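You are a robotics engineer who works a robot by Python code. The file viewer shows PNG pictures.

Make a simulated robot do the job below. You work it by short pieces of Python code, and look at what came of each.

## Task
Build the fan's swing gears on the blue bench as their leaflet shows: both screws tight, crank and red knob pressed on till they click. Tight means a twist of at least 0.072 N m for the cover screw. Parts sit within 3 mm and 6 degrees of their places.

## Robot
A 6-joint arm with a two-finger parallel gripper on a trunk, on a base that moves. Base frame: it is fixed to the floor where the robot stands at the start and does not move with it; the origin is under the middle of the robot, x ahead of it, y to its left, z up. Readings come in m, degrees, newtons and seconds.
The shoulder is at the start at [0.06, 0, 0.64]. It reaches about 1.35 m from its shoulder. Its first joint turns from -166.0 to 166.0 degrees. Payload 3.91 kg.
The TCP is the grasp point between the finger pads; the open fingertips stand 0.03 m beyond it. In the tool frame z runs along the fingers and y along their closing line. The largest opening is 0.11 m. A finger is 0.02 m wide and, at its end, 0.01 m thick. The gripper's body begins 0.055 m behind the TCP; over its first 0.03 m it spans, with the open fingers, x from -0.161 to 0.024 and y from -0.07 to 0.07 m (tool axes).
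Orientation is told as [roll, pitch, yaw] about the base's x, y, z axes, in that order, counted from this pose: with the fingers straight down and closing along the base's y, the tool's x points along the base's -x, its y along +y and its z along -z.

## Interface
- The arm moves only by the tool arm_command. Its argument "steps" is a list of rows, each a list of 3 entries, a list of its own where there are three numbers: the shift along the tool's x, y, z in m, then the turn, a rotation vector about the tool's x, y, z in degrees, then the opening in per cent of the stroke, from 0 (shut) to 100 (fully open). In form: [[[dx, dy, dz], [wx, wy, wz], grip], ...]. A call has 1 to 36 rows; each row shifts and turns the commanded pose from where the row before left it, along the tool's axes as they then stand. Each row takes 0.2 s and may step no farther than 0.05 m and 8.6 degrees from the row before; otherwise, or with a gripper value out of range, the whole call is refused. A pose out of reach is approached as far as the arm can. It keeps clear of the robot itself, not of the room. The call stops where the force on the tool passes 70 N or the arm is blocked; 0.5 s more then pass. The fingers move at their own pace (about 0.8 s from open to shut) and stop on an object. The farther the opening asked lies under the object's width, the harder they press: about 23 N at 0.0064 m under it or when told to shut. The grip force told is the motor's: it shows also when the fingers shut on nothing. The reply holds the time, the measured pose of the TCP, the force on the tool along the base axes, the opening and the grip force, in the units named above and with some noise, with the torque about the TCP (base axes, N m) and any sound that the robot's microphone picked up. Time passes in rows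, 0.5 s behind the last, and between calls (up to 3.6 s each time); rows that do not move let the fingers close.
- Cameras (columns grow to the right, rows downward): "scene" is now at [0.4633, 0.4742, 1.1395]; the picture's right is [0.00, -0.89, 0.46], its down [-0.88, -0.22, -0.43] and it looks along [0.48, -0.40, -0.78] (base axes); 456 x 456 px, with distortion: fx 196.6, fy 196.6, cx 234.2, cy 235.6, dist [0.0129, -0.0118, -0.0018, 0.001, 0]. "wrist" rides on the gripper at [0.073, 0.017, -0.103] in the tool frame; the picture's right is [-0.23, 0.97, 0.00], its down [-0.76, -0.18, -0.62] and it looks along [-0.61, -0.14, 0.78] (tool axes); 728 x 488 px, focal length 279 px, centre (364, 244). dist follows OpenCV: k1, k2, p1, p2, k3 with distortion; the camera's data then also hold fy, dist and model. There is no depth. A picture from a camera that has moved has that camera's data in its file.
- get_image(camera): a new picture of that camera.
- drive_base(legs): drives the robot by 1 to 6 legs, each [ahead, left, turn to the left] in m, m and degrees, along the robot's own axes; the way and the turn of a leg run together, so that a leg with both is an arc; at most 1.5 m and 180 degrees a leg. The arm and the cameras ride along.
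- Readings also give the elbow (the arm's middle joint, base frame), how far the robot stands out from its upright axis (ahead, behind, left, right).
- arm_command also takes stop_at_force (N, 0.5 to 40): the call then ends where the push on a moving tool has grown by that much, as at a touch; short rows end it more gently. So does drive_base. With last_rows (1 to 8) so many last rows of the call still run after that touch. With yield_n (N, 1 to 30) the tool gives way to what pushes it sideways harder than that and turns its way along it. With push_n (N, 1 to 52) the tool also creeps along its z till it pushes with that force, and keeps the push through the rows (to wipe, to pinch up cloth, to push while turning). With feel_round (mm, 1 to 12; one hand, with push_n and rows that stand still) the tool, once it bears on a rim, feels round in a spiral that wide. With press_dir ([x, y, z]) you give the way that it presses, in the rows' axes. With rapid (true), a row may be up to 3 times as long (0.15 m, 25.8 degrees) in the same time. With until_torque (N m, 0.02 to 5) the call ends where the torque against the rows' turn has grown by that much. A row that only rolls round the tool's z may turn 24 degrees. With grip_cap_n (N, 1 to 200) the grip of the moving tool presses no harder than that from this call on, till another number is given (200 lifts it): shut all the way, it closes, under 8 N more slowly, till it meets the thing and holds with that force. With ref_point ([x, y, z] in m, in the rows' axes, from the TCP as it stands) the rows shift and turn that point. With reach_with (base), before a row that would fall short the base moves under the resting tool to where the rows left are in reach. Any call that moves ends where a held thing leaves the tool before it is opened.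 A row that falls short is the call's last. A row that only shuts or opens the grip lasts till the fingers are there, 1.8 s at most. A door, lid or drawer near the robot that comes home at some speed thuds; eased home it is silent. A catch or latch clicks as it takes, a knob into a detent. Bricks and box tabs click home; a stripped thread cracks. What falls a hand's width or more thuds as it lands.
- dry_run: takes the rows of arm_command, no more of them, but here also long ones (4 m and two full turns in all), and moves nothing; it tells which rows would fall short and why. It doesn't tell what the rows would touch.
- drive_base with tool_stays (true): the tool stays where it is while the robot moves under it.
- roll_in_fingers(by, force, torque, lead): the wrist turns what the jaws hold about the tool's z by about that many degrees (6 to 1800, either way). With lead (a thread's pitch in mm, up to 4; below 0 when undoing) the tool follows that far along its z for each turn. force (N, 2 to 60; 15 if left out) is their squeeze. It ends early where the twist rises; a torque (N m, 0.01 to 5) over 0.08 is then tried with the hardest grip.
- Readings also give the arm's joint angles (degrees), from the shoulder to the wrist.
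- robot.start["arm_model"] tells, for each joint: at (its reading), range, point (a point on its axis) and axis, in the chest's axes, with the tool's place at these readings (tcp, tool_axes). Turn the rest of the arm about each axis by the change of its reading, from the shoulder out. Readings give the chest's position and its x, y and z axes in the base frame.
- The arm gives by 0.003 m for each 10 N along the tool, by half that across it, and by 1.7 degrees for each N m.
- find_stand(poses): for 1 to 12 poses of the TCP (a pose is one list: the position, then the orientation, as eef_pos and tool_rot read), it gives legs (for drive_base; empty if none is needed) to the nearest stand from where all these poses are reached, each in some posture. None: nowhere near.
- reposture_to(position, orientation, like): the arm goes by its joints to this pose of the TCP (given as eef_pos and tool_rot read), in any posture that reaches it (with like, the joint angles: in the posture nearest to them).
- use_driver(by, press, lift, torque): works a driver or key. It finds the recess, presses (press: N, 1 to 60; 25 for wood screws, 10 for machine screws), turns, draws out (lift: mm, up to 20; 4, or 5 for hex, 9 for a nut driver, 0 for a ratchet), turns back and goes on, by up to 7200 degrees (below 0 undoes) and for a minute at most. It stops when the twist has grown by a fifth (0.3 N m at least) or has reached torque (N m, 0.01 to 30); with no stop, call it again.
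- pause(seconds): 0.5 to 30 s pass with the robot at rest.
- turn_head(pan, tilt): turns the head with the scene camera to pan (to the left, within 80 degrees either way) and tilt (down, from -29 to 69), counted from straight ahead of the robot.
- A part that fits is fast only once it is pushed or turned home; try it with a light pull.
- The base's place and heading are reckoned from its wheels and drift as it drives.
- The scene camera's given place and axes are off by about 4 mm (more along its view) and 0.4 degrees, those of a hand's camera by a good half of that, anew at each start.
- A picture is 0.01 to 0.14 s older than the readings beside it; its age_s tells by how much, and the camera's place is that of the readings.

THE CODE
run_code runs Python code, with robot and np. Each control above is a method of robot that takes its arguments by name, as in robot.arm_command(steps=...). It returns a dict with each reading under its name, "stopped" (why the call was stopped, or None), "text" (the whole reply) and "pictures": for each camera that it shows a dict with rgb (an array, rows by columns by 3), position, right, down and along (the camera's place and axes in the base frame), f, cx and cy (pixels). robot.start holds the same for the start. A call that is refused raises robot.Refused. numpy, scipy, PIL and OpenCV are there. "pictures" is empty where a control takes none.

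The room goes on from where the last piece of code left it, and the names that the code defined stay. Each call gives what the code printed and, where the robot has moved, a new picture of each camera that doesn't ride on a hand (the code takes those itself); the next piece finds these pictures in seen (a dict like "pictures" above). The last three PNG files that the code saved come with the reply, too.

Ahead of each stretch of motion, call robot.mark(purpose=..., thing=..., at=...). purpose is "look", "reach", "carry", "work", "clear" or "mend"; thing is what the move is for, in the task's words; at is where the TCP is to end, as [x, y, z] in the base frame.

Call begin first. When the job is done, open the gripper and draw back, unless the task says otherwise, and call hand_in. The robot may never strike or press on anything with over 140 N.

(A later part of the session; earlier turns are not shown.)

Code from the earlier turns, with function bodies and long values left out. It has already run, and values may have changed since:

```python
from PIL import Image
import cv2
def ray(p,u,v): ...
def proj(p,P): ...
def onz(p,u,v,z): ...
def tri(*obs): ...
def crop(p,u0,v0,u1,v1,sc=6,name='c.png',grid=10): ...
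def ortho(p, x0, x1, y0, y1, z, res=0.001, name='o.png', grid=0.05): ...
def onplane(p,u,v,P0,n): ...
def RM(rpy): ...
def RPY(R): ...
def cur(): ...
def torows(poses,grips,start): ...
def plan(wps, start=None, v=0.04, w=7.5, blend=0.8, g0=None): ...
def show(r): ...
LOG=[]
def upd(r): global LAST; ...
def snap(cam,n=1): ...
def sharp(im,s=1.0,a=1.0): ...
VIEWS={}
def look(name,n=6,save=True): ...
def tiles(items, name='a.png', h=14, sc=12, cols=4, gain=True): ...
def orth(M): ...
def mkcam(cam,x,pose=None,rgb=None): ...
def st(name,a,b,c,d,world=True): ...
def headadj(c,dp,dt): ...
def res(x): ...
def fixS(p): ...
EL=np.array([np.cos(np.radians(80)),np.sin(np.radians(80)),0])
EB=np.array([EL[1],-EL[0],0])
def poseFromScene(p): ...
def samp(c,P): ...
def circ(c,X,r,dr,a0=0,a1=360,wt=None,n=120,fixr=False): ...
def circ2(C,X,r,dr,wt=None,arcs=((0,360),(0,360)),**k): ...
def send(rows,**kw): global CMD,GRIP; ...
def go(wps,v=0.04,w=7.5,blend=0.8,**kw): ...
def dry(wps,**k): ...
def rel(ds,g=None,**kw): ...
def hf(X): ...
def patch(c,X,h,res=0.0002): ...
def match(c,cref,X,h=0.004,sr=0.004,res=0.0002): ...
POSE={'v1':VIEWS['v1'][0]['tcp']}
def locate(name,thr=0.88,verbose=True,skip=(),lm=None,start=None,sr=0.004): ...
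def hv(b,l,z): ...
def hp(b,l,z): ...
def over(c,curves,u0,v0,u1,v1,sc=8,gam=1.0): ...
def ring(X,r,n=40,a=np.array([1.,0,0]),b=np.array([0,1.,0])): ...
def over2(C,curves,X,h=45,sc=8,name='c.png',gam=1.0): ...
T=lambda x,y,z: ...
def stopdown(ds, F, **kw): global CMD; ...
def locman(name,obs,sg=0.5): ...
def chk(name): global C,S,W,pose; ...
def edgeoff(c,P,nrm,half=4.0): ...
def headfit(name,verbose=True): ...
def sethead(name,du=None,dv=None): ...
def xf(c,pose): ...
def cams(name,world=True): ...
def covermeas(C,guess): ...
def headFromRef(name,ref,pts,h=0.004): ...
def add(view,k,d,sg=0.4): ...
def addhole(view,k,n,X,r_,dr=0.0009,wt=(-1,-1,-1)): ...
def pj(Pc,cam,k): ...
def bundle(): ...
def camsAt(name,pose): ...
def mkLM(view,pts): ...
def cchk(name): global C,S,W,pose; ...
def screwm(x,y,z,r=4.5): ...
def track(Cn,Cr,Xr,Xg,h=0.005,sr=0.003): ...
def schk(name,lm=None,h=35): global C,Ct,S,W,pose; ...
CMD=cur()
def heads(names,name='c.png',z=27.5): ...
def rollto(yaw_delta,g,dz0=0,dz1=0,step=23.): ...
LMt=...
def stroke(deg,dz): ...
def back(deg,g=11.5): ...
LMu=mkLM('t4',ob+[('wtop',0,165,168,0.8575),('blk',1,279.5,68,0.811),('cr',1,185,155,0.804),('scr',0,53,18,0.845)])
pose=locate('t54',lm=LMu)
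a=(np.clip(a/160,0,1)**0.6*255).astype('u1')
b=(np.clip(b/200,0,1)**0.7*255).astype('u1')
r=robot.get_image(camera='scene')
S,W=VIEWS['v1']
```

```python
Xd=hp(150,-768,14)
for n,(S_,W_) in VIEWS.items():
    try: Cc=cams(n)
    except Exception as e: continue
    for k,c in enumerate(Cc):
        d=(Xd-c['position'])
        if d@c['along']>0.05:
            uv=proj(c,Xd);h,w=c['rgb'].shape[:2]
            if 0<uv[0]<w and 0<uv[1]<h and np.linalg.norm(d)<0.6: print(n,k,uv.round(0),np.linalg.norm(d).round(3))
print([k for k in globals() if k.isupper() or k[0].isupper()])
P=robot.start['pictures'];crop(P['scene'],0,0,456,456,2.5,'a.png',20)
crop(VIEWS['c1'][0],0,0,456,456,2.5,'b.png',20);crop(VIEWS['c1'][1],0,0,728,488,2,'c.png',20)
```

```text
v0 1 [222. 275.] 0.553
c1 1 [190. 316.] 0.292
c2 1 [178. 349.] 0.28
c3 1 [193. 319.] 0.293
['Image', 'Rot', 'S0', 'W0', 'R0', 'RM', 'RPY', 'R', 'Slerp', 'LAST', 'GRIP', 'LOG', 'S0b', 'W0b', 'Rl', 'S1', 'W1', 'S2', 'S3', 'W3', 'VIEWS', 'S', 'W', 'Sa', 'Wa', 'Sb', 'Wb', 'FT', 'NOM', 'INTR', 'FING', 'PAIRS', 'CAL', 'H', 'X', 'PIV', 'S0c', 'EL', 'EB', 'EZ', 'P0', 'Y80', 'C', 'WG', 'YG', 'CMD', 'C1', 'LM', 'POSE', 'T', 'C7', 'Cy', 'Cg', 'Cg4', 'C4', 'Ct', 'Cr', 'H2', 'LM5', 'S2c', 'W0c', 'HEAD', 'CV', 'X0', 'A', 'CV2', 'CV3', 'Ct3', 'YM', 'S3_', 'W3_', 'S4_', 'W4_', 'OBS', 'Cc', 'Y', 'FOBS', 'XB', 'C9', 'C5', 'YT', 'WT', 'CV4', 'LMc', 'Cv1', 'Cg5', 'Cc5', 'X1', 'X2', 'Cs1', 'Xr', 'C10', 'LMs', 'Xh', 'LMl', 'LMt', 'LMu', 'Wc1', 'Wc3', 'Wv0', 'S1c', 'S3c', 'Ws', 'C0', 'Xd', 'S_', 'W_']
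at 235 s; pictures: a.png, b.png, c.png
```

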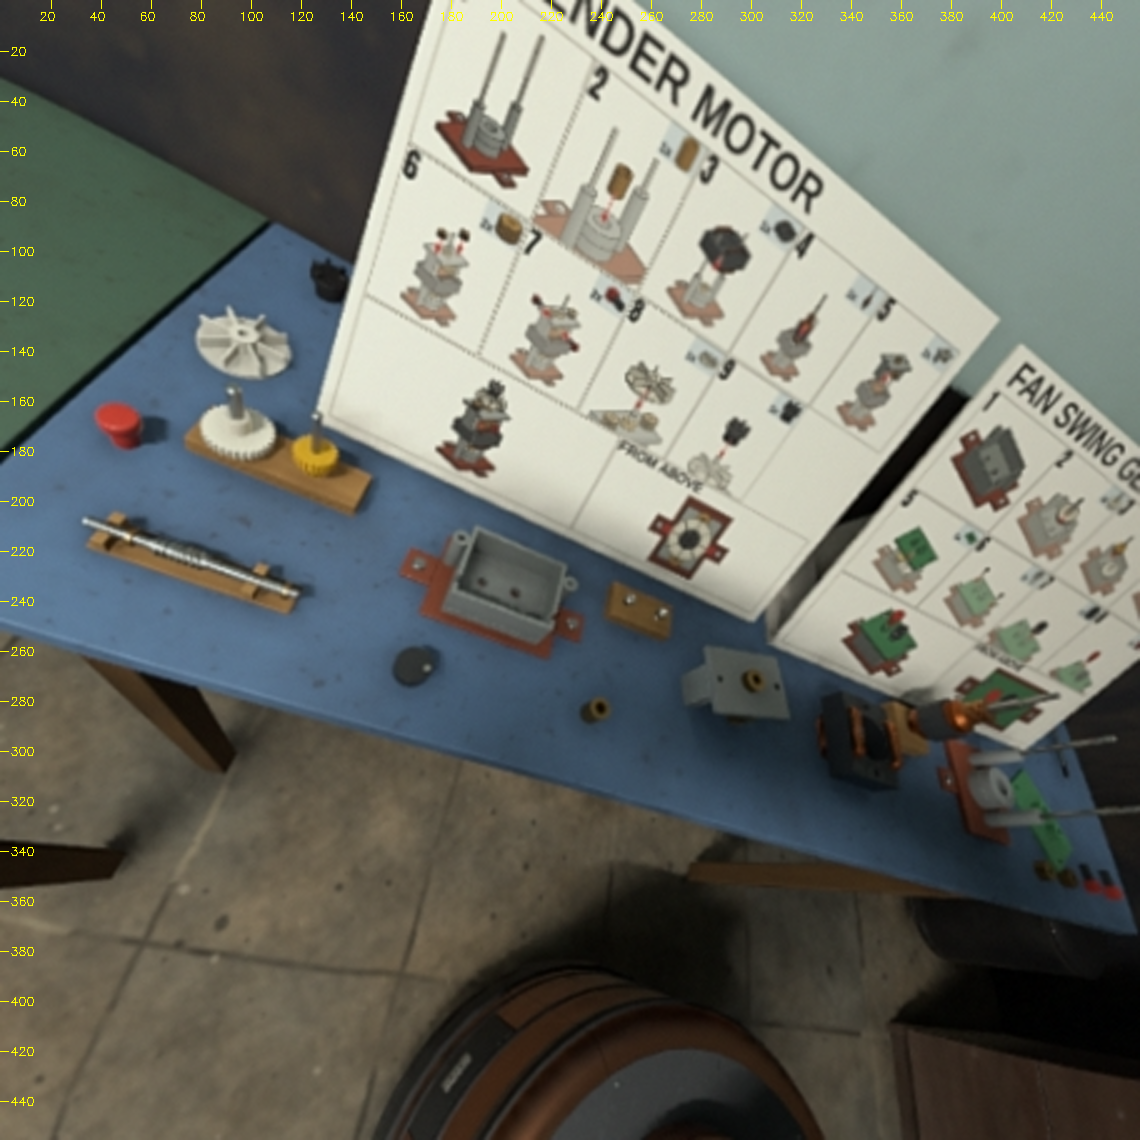

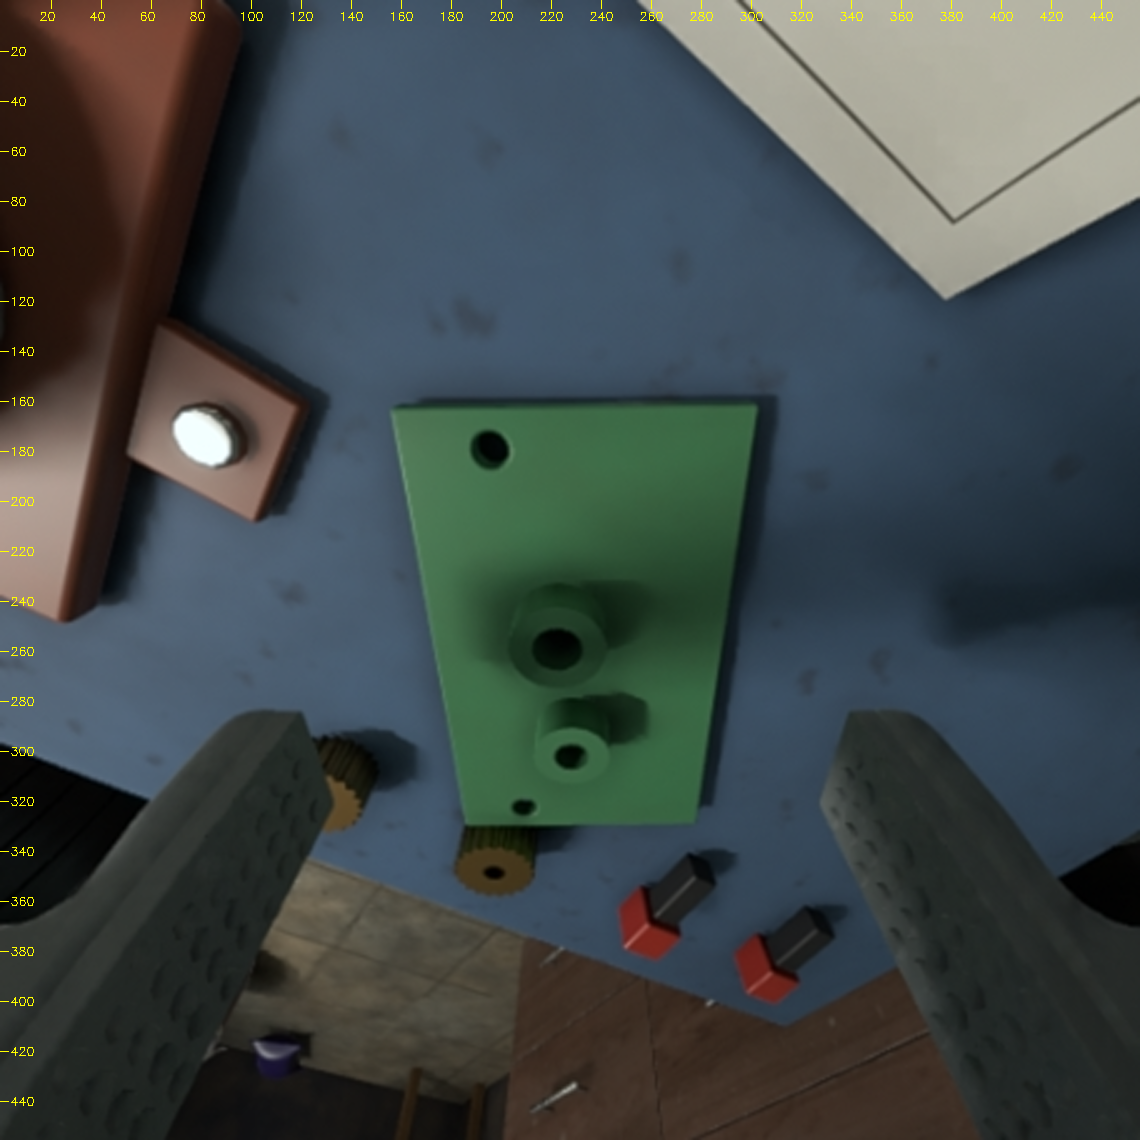

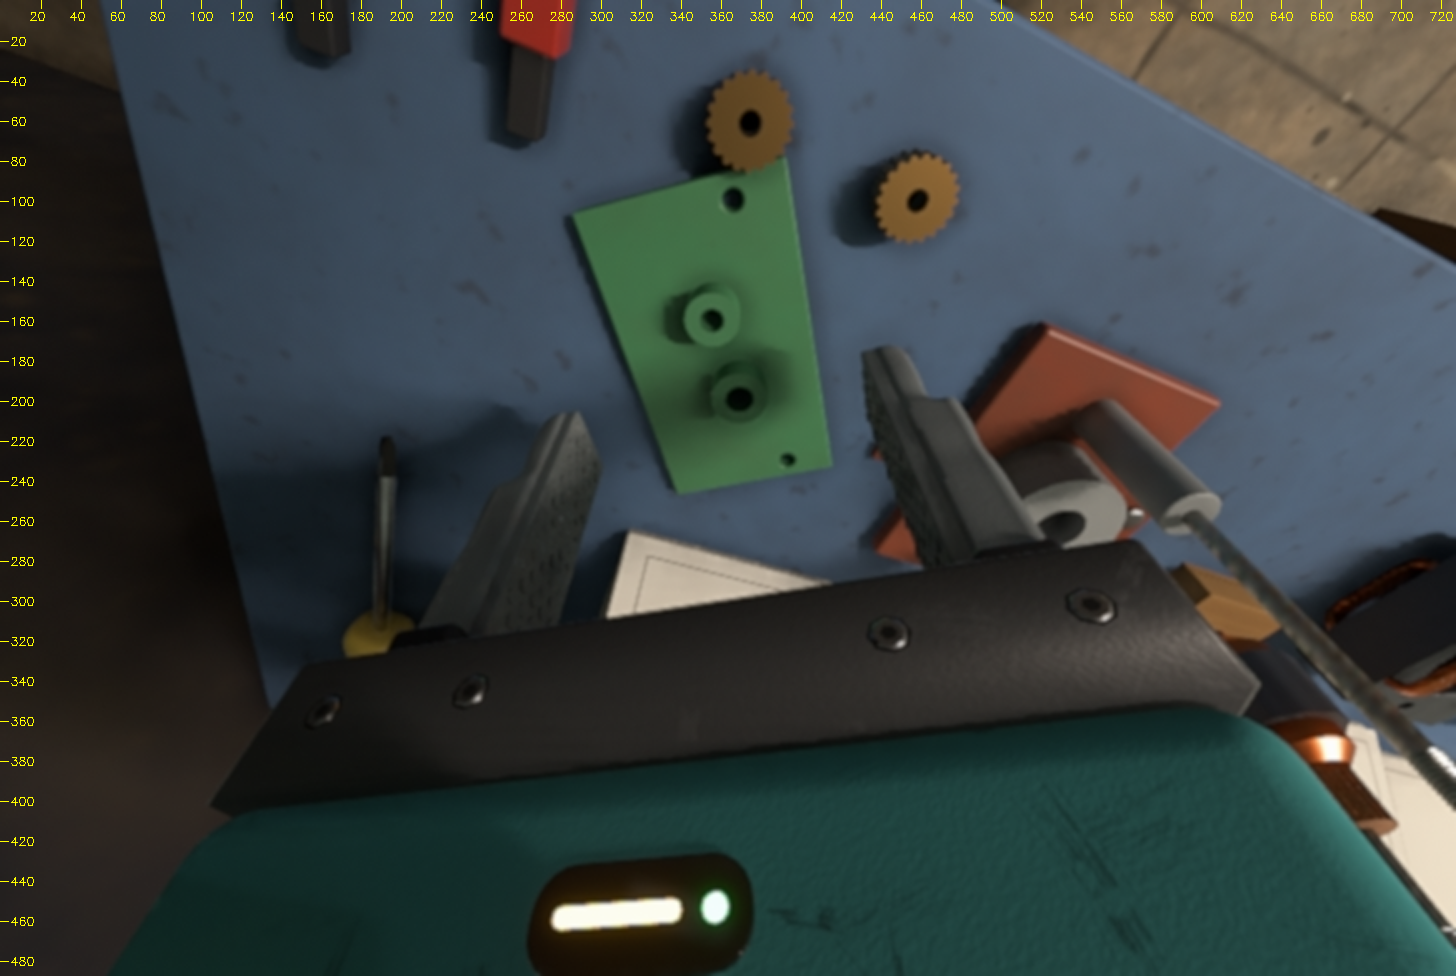

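```python
print(LOG[46]['text'][-400:])
robot.mark(purpose="work",thing="left cover screw",at=[float(x) for x in CMD[0]-[0,0,0.001]])
rows=back(201)[:-1]
for k in range(2,7): rows[k]=[[0,0,0.0002],rows[k][1],rows[k][2]]
r=send(rows)
schk('t55',lm=LMt)
```

```text
0.0, -0.02]
width: 0.0157
finger_force: 0.1
joint angles: [-29.2, 9.2, 0.0, 100.0, 0.1, 70.3, 79.1]
elbow: [0.1841, 0.0681, 1.217]
robot x, y, heading: [-0.0004, 0.0016, -0.1]
stands out: [0.748, 0.305, 0.423, 0.305]
chest position: [0.0631, 0.0007, 0.64]
chest axes: [[1.0, 0.0, -0.0034], [-0.0001, 1.0, -0.0014], [0.0034, 0.0014, 1.0]]
head pan, tilt: [0.0, 28.0]
fingers rolled: 1269.0
strokes: 9
t 237.7 pos [0.6639, 0.4153, 0.8703] rot [-0.3, 0.0, 80.6] F [0.1, 1.6, 0.6] M [0.1, -0.01, -0.01] w 0.0126 ff 0.0 J [-34.6, 14.5, 0.0, 93.3, -0.3, 71.8, -46.0] STOP None
   > mean force: [0.37, 1.58, 1.93]
   > joints allow a turn about the tool's z of: [210.0, -120.0]
   cmd [0.6652 0.4142 0.8698] [ 0.  0. 80.] meas-cmd mm [-1.3  1.1  0.5]
t55 n [8, 3] med px 0.21 bad [] corr [ 0.42 -1.07  0.9  -0.02 -0.   -0.57]
  tcp in housing frame [ 8.84 52.56 71.2 ] rpy [-0.31  0.02 80.03]
head [ 8.98 51.95 44.9 ] tips z 41.2
at 238 s; pictures: scene, c.png
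```

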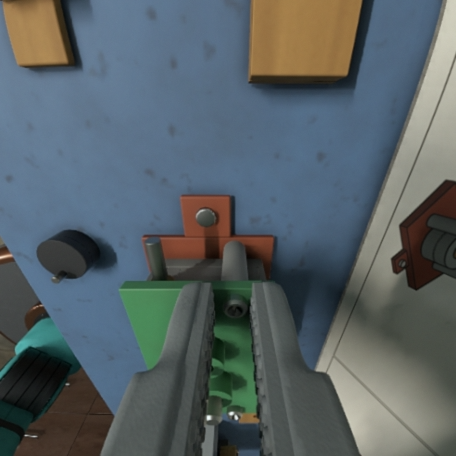

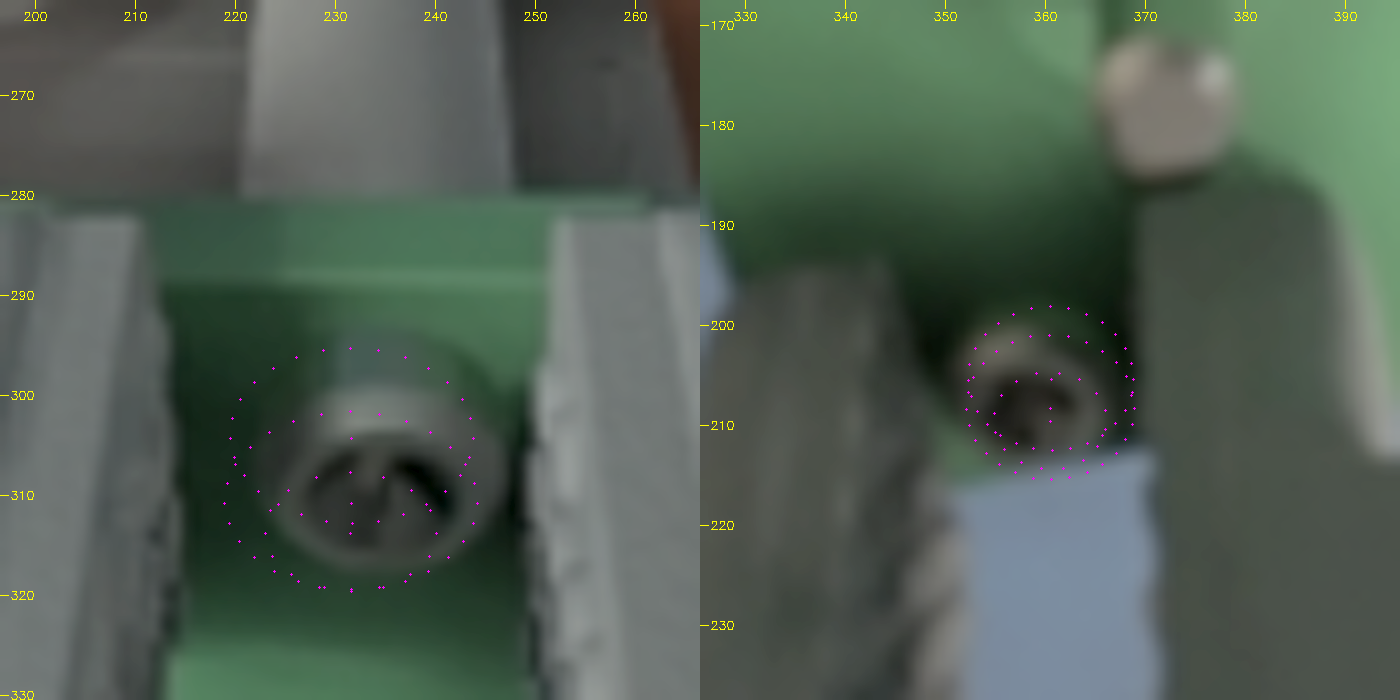

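```python
X,e=st('t55',234.8,310.2,358.8,208.8,world=False);print((X*1e3).round(2),e,hf(pose[0]+pose[1]@X))
for n in ['s9','s10','s11','s12','s13','s14','s15','s16']:
    l=VIEWS[n][0]['last'];print(n,l['time_s'],l['eef_pos'],l['tool_rot'],l['width'],l['force'],l.get('mean force'))
heads(['s10','s11','s12'],'a.png');heads(['s13','s14','s15'],'b.png');heads(['s16','t54','t55'],'c.png')
```

```text
[ 0.45 -1.07 26.47] [0.07, 0.07] [10.0499 52.0937 44.731 ]
s9 161.7 [0.6517, 0.3296, 0.8711] [-0.1, 0.5, -120.8] 0.0083 [-1.3, -0.1, -0.4] None
s10 163.5 [0.6516, 0.3297, 0.8711] [0.1, 0.3, -138.2] 0.0083 [-0.3, -0.8, -1.0] None
s11 166.7 [0.6507, 0.3308, 0.8731] [-0.5, 0.1, 80.3] 0.0172 [0.3, -0.1, 0.3] None
s12 167.5 [0.6507, 0.3293, 0.8703] [-0.5, 0.2, 80.2] 0.0077 [1.6, 0.5, 1.2] [1.26, 0.05, 1.24]
s13 170.7 [0.6501, 0.3302, 0.8708] [-0.2, 0.1, 43.8] 0.0079 [-1.7, -0.5, 7.0] None
s14 171.8 [0.6512, 0.3313, 0.8728] [-0.3, -0.1, 40.1] 0.0129 [-0.1, 0.2, -0.2] None
s15 172.5 [0.6514, 0.3314, 0.8727] [-0.3, 0.0, 40.0] 0.0073 [0.5, -0.1, 1.3] [0.29, -0.51, 0.98]
s16 175.4 [0.6517, 0.3317, 0.873] [0.1, 0.0, -7.8] 0.0073 [-0.3, 2.0, 0.7] None
at 238 s; pictures: a.png, b.png, c.png
```

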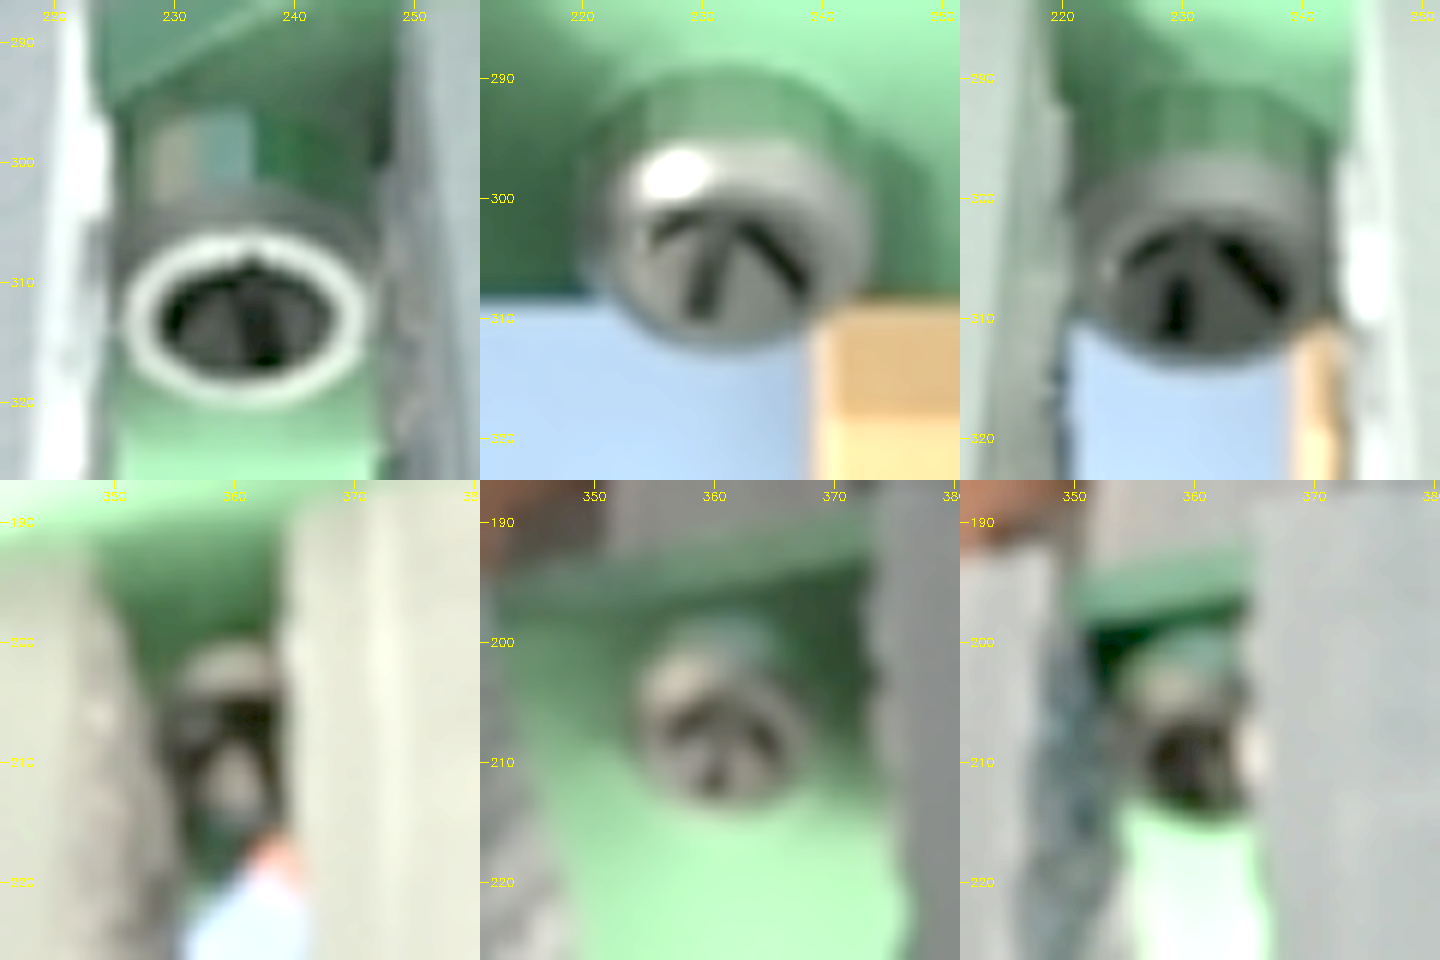

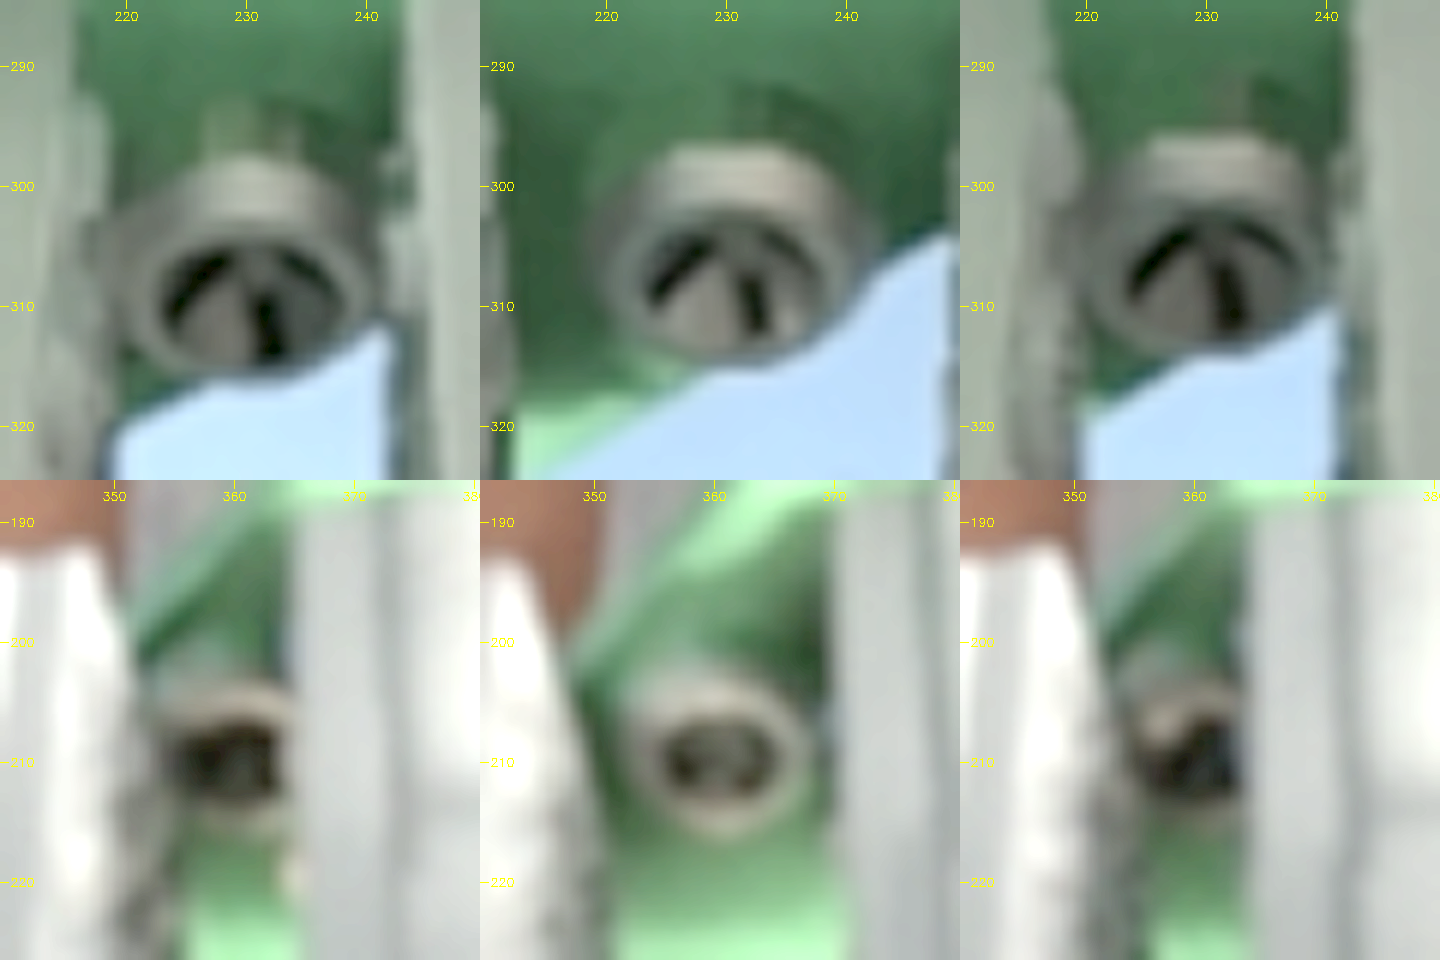

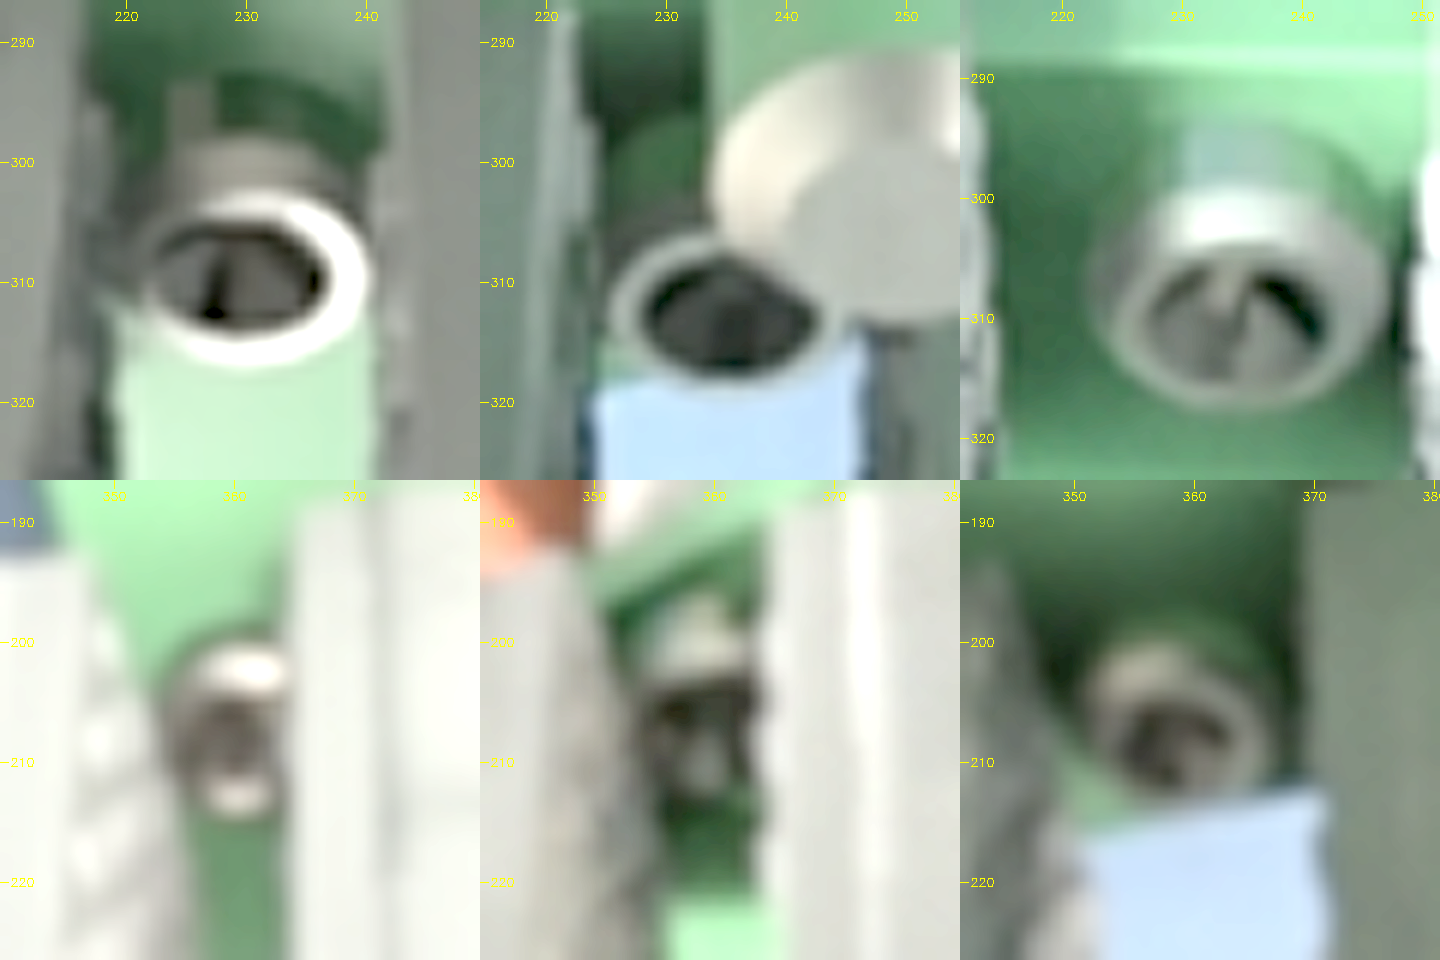

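```python
CM0=(CMD[0].copy(),CMD[1].copy())
r=upd(robot.roll_in_fingers(by=120,force=25,torque=0.1,lead=0.7))
print(r['text'][-420:])
S,W=look('t56');heads(['t55','t56'])
```

```text
t 243.5 pos [0.666, 0.4131, 0.8713] rot [0.1, -0.2, -39.6] F [-1.4, 0.3, -0.6] M [0.01, -0.03, 0.0] w 0.015 ff 0.1 J [-34.4, 14.6, 0.0, 93.0, -0.1, 72.1, 74.0] STOP None
   > mean force: [-0.43, -0.43, -0.7]
   > fingers rolled: 120.0
   > strokes: 2
-0.7]
moment: [0.01, -0.03, 0.0]
width: 0.015
finger_force: 0.1
joint angles: [-34.4, 14.6, 0.0, 93.0, -0.1, 72.1, 74.0]
elbow: [0.2194, 0.1109, 1.2004]
robot x, y, heading: [-0.0004, 0.0016, -0.1]
stands out: [0.773, 0.305, 0.5, 0.305]
chest position: [0.0632, 0.001, 0.64]
chest axes: [[1.0, 0.0001, -0.0037], [-0.0001, 1.0, -0.0018], [0.0037, 0.0018, 1.0]]
head pan, tilt: [0.0, 28.0]
fingers rolled: 120.0
strokes: 2
at 244 s; pictures: scene, a.png, b.png, c.png
```

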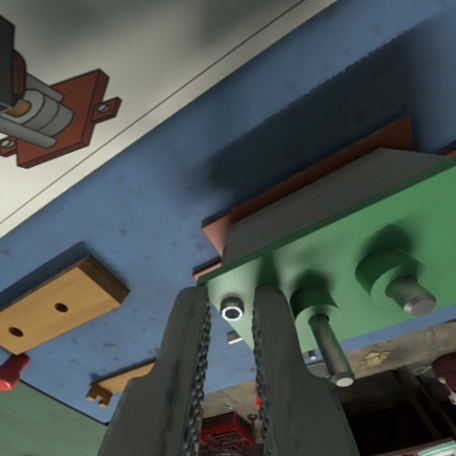

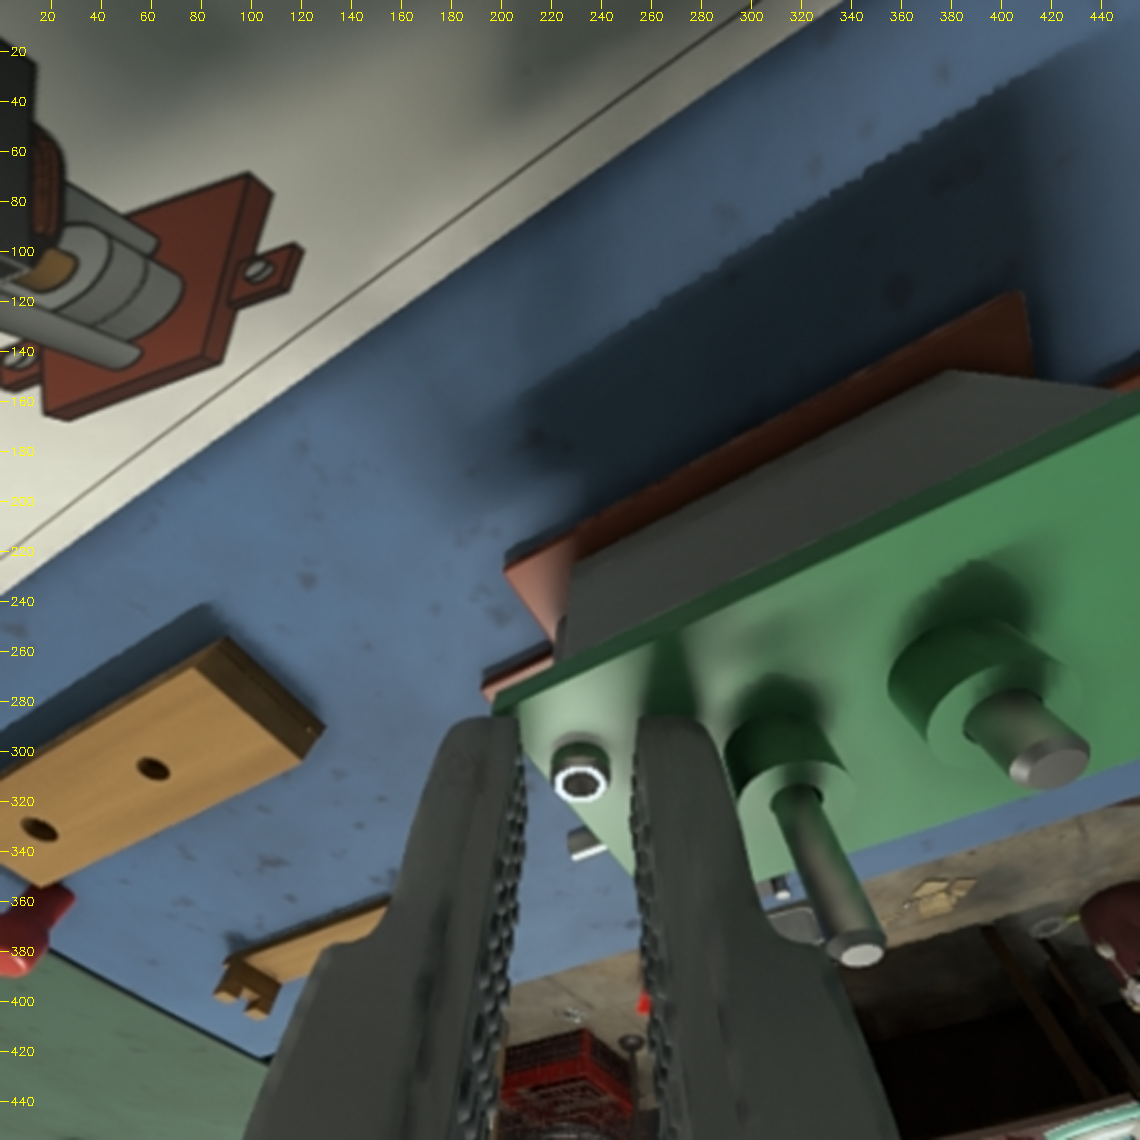

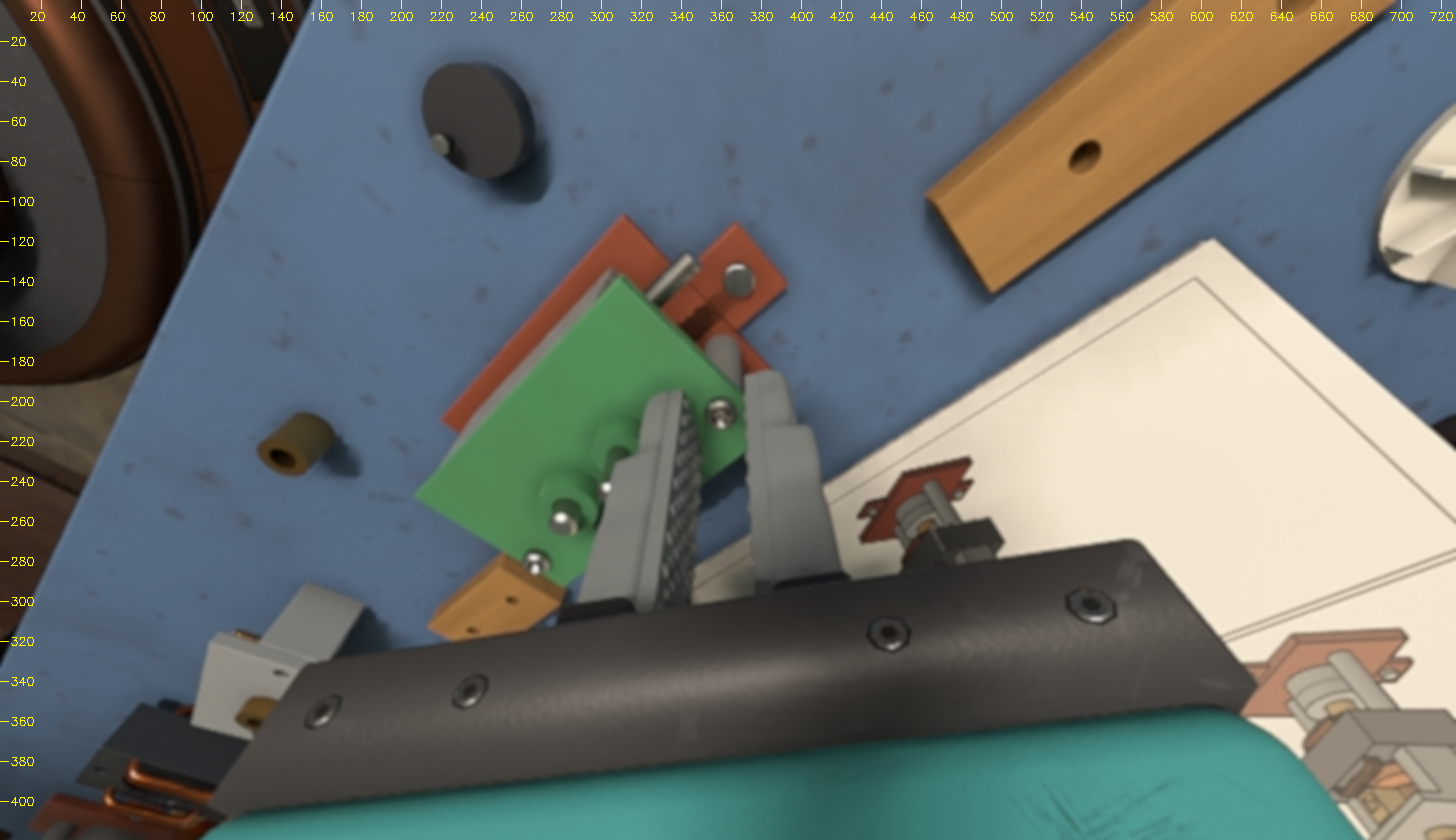

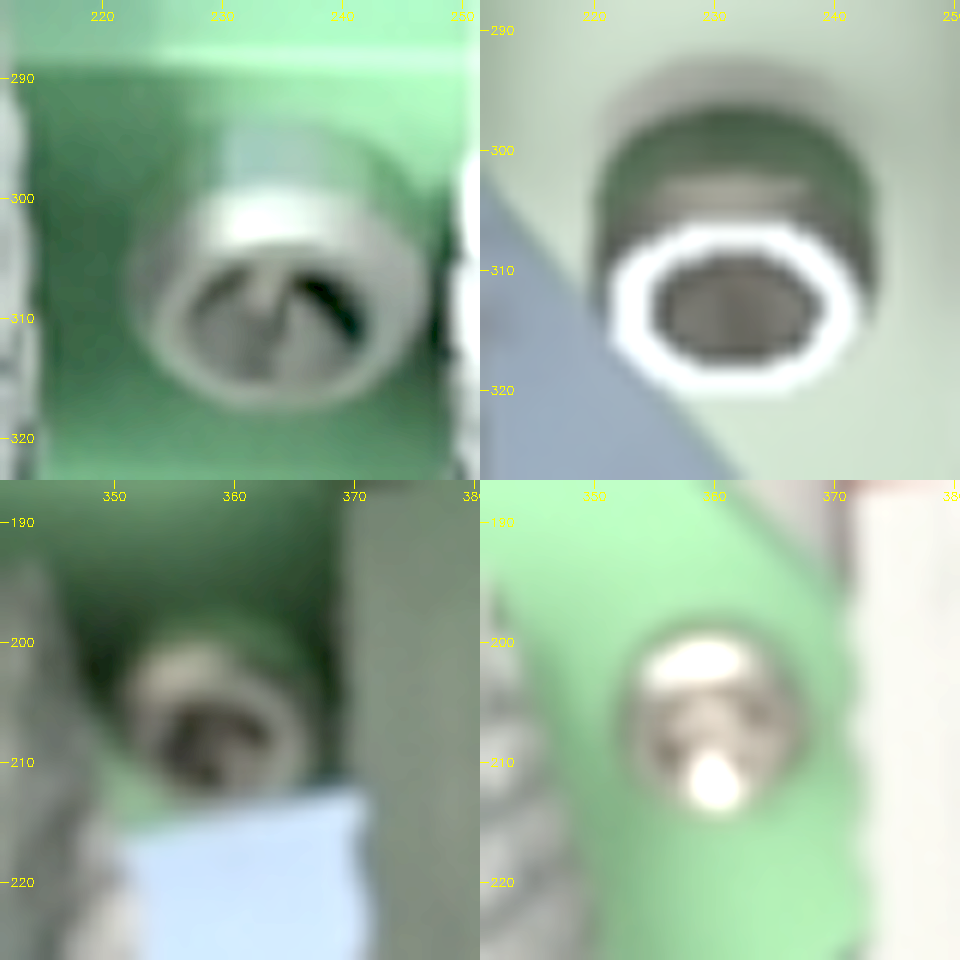

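```python
def headtop(n,X0):
    Ct=cams(n,False)
    return circ2(Ct,np.array(X0)*1e-3,0.0028,0.0006)
for n,px in [('s10',(235.7,313.0,359.7,209.3)),('s11',(231,306,360.6,208.6)),('s12',(230.7,307.5,360,210)),('s13',(230.5,309.7,360,210.3)),('s14',(230.8,307.7,360.3,209.8)),('s16',(230.3,309.5,359.7,208.3)),('t55',(234.8,310.2,358.8,208.8)),('t56',(231.7,313.2,360,207.6))]:
    X,e=st(n,*px,world=False);print(n,(X*1e3).round(2),e,VIEWS[n][0]['last']['eef_pos'][2])
def rect(n,k,X,half=0.0055,res=0.00003,gam=0.5):
    c=cams(n,False)[k];R=VIEWS[n][0]['tcp'][1]
    g=np.arange(-half,half,res);A,B=np.meshgrid(g,g)
    # picture: up=+EB, right=-EL
    P=X+(-B.ravel())[:,None]*(R.T@EB)+(-A.ravel())[:,None]*(R.T@EL)
    uv=np.array(proj(c,P)).reshape(-1,2) if np.shape(proj(c,P))[-1]==2 else np.array(proj(c,P)).T
    im=cv2.remap(c['rgb'].astype('f4'),uv[:,0].reshape(A.shape).astype('f4'),uv[:,1].reshape(A.shape).astype('f4'),cv2.INTER_CUBIC).mean(2)
    m=np.hypot(A,B)<0.0021;lo,hi=np.percentile(im[m],[1,99])
    return (np.clip((im-lo)/(hi-lo),0,1)*255).astype('u1')
PX={'t53':(236.4,313.6,359.6,207.6),'t54':(235.2,312.3,359.4,207.8),'t55':(234.8,310.2,358.8,208.8),'t56':(231.7,313.2,360,207.6)}
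S,W=look('t56',n=20,save=False)
cols=[]
for n,px in PX.items():
    X,e=st(n,*px,world=False);cols.append(np.vstack([rect(n,0,X),rect(n,1,X)]))
Image.fromarray(np.hstack(cols)).save('c.png')
```

```text
s10 [ 0.13 -0.28 26.31] [0.3, 0.3] 0.8711
s11 [-0.33  0.01 27.62] [0.21, 0.21] 0.8731
s12 [-0.57 -0.13 26.68] [0.45, 0.45] 0.8703
s13 [-0.48 -0.36 26.25] [0.2, 0.2] 0.8708
s14 [-0.68 -0.38 27.05] [0.08, 0.08] 0.8728
s16 [-0.04 -0.39 27.62] [0.24, 0.24] 0.873
t55 [ 0.45 -1.07 26.47] [0.07, 0.07] 0.8703
t56 [ 0.69 -0.28 27.07] [0.01, 0.01] 0.8713
at 244 s; pictures: c.png
```

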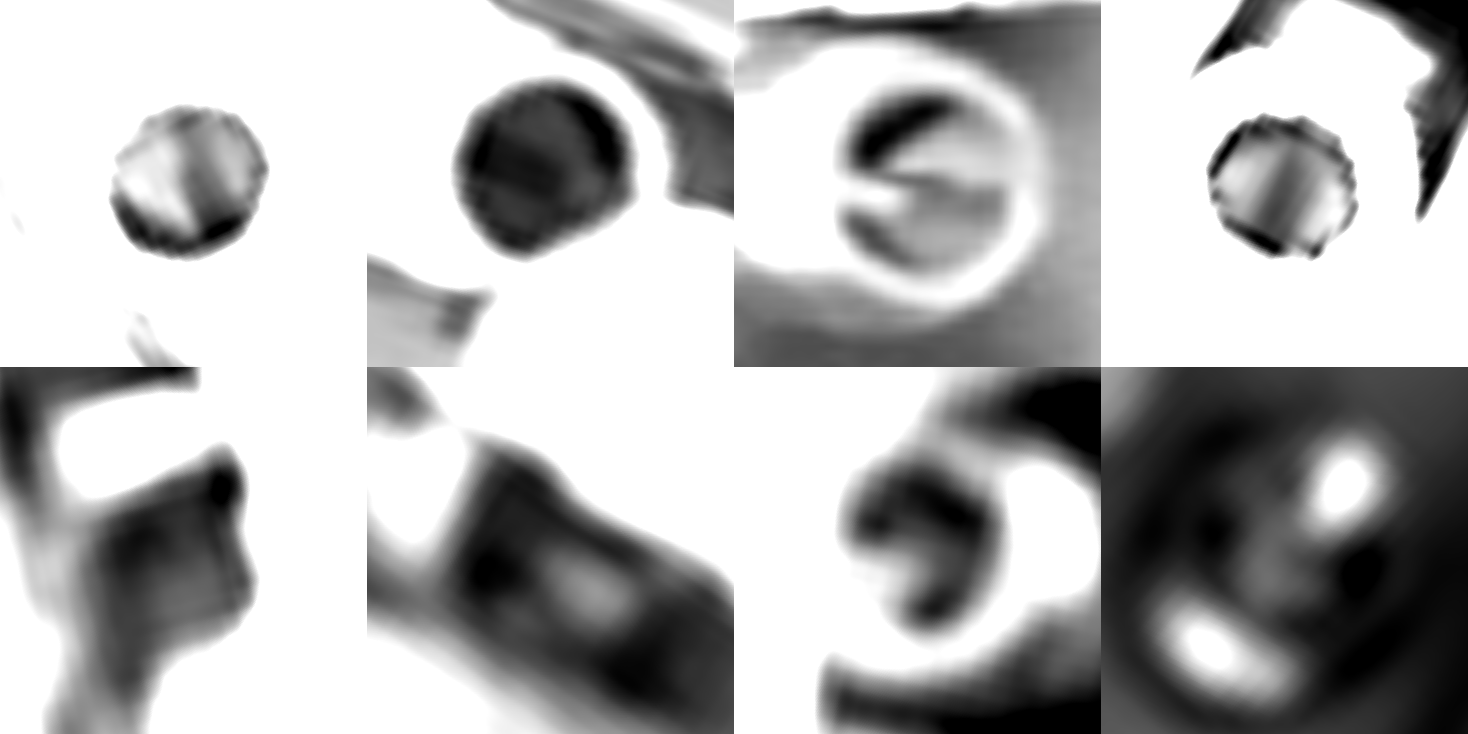

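```python
CMD=(CM0[0]-[0,0,0.0002],RM([0,0,-40]))
robot.mark(purpose="work",thing="left cover screw",at=[float(x) for x in CMD[0]])
Z=[[0,0,0],[0,0,0],0]
r=send([[[0,0,0.0007],[0,0,0],11],[[0,0,0],[0,0,0],11],Z,Z,Z],grip_cap_n=200)
S,W=look('t57',save=False)
heads(['t56','t57'])
```

```text
t 244.9 pos [0.6673, 0.4133, 0.8708] rot [-0.3, -0.1, -39.6] F [-0.5, -1.2, 0.5] M [-0.03, -0.06, 0.05] w 0.0079 ff 22.9 J [-34.4, 14.8, 0.0, 92.9, -0.2, 72.4, 74.0] STOP None
   > mean force: [-1.42, -1.27, 2.39]
   > joints allow a turn about the tool's z of: [90.0, -240.0]
   cmd [0.6652 0.4142 0.8689] [  0.   0. -40.] meas-cmd mm [ 2.1 -0.9  1.9]
at 245 s; pictures: scene, c.png
```

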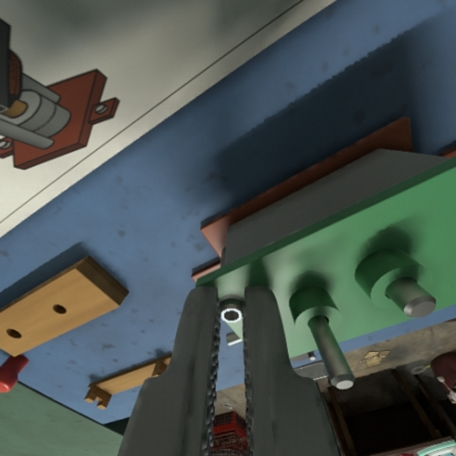

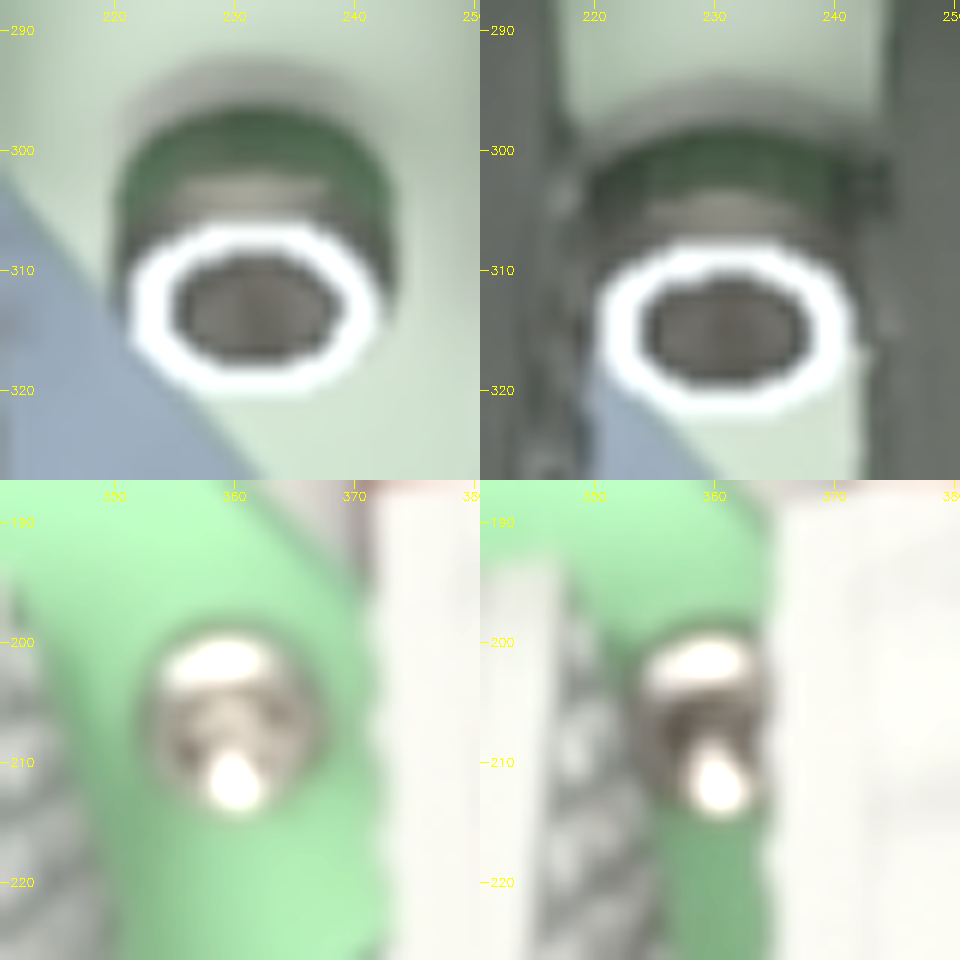

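```python
CM1=(CMD[0].copy(),CMD[1].copy())
r=send([[[0,0,0],[0,0,7],0]]*6,until_torque=0.078)
print(r['text'].split('\n')[-1])
S,W=look('t58',save=False)
heads(['t57','t58'])
```

```text
t 246.2 pos [0.6674, 0.4128, 0.8708] rot [-0.1, -0.1, -53.4] F [0.2, -1.8, 0.5] M [-0.1, 0.05, -0.02] w 0.0078 ff 23.5 J [-34.4, 14.7, 0.0, 93.0, -0.2, 72.3, 87.9] STOP stopped in row 3: the torque grew by the amount asked; the commanded pose is now the measured one
   > joints allow a turn about the tool's z of: [80.0, -260.0]
   > stopped in row 3: the torque grew by the amount asked; the commanded pose is now the measured one
   cmd [0.6652 0.4142 0.8689] [  0.   0. -82.] meas-cmd mm [ 2.2 -1.4  1.9]
stopped in row 3: the torque grew by the amount asked; the commanded pose is now the measured one
at 246 s; pictures: scene, c.png
```

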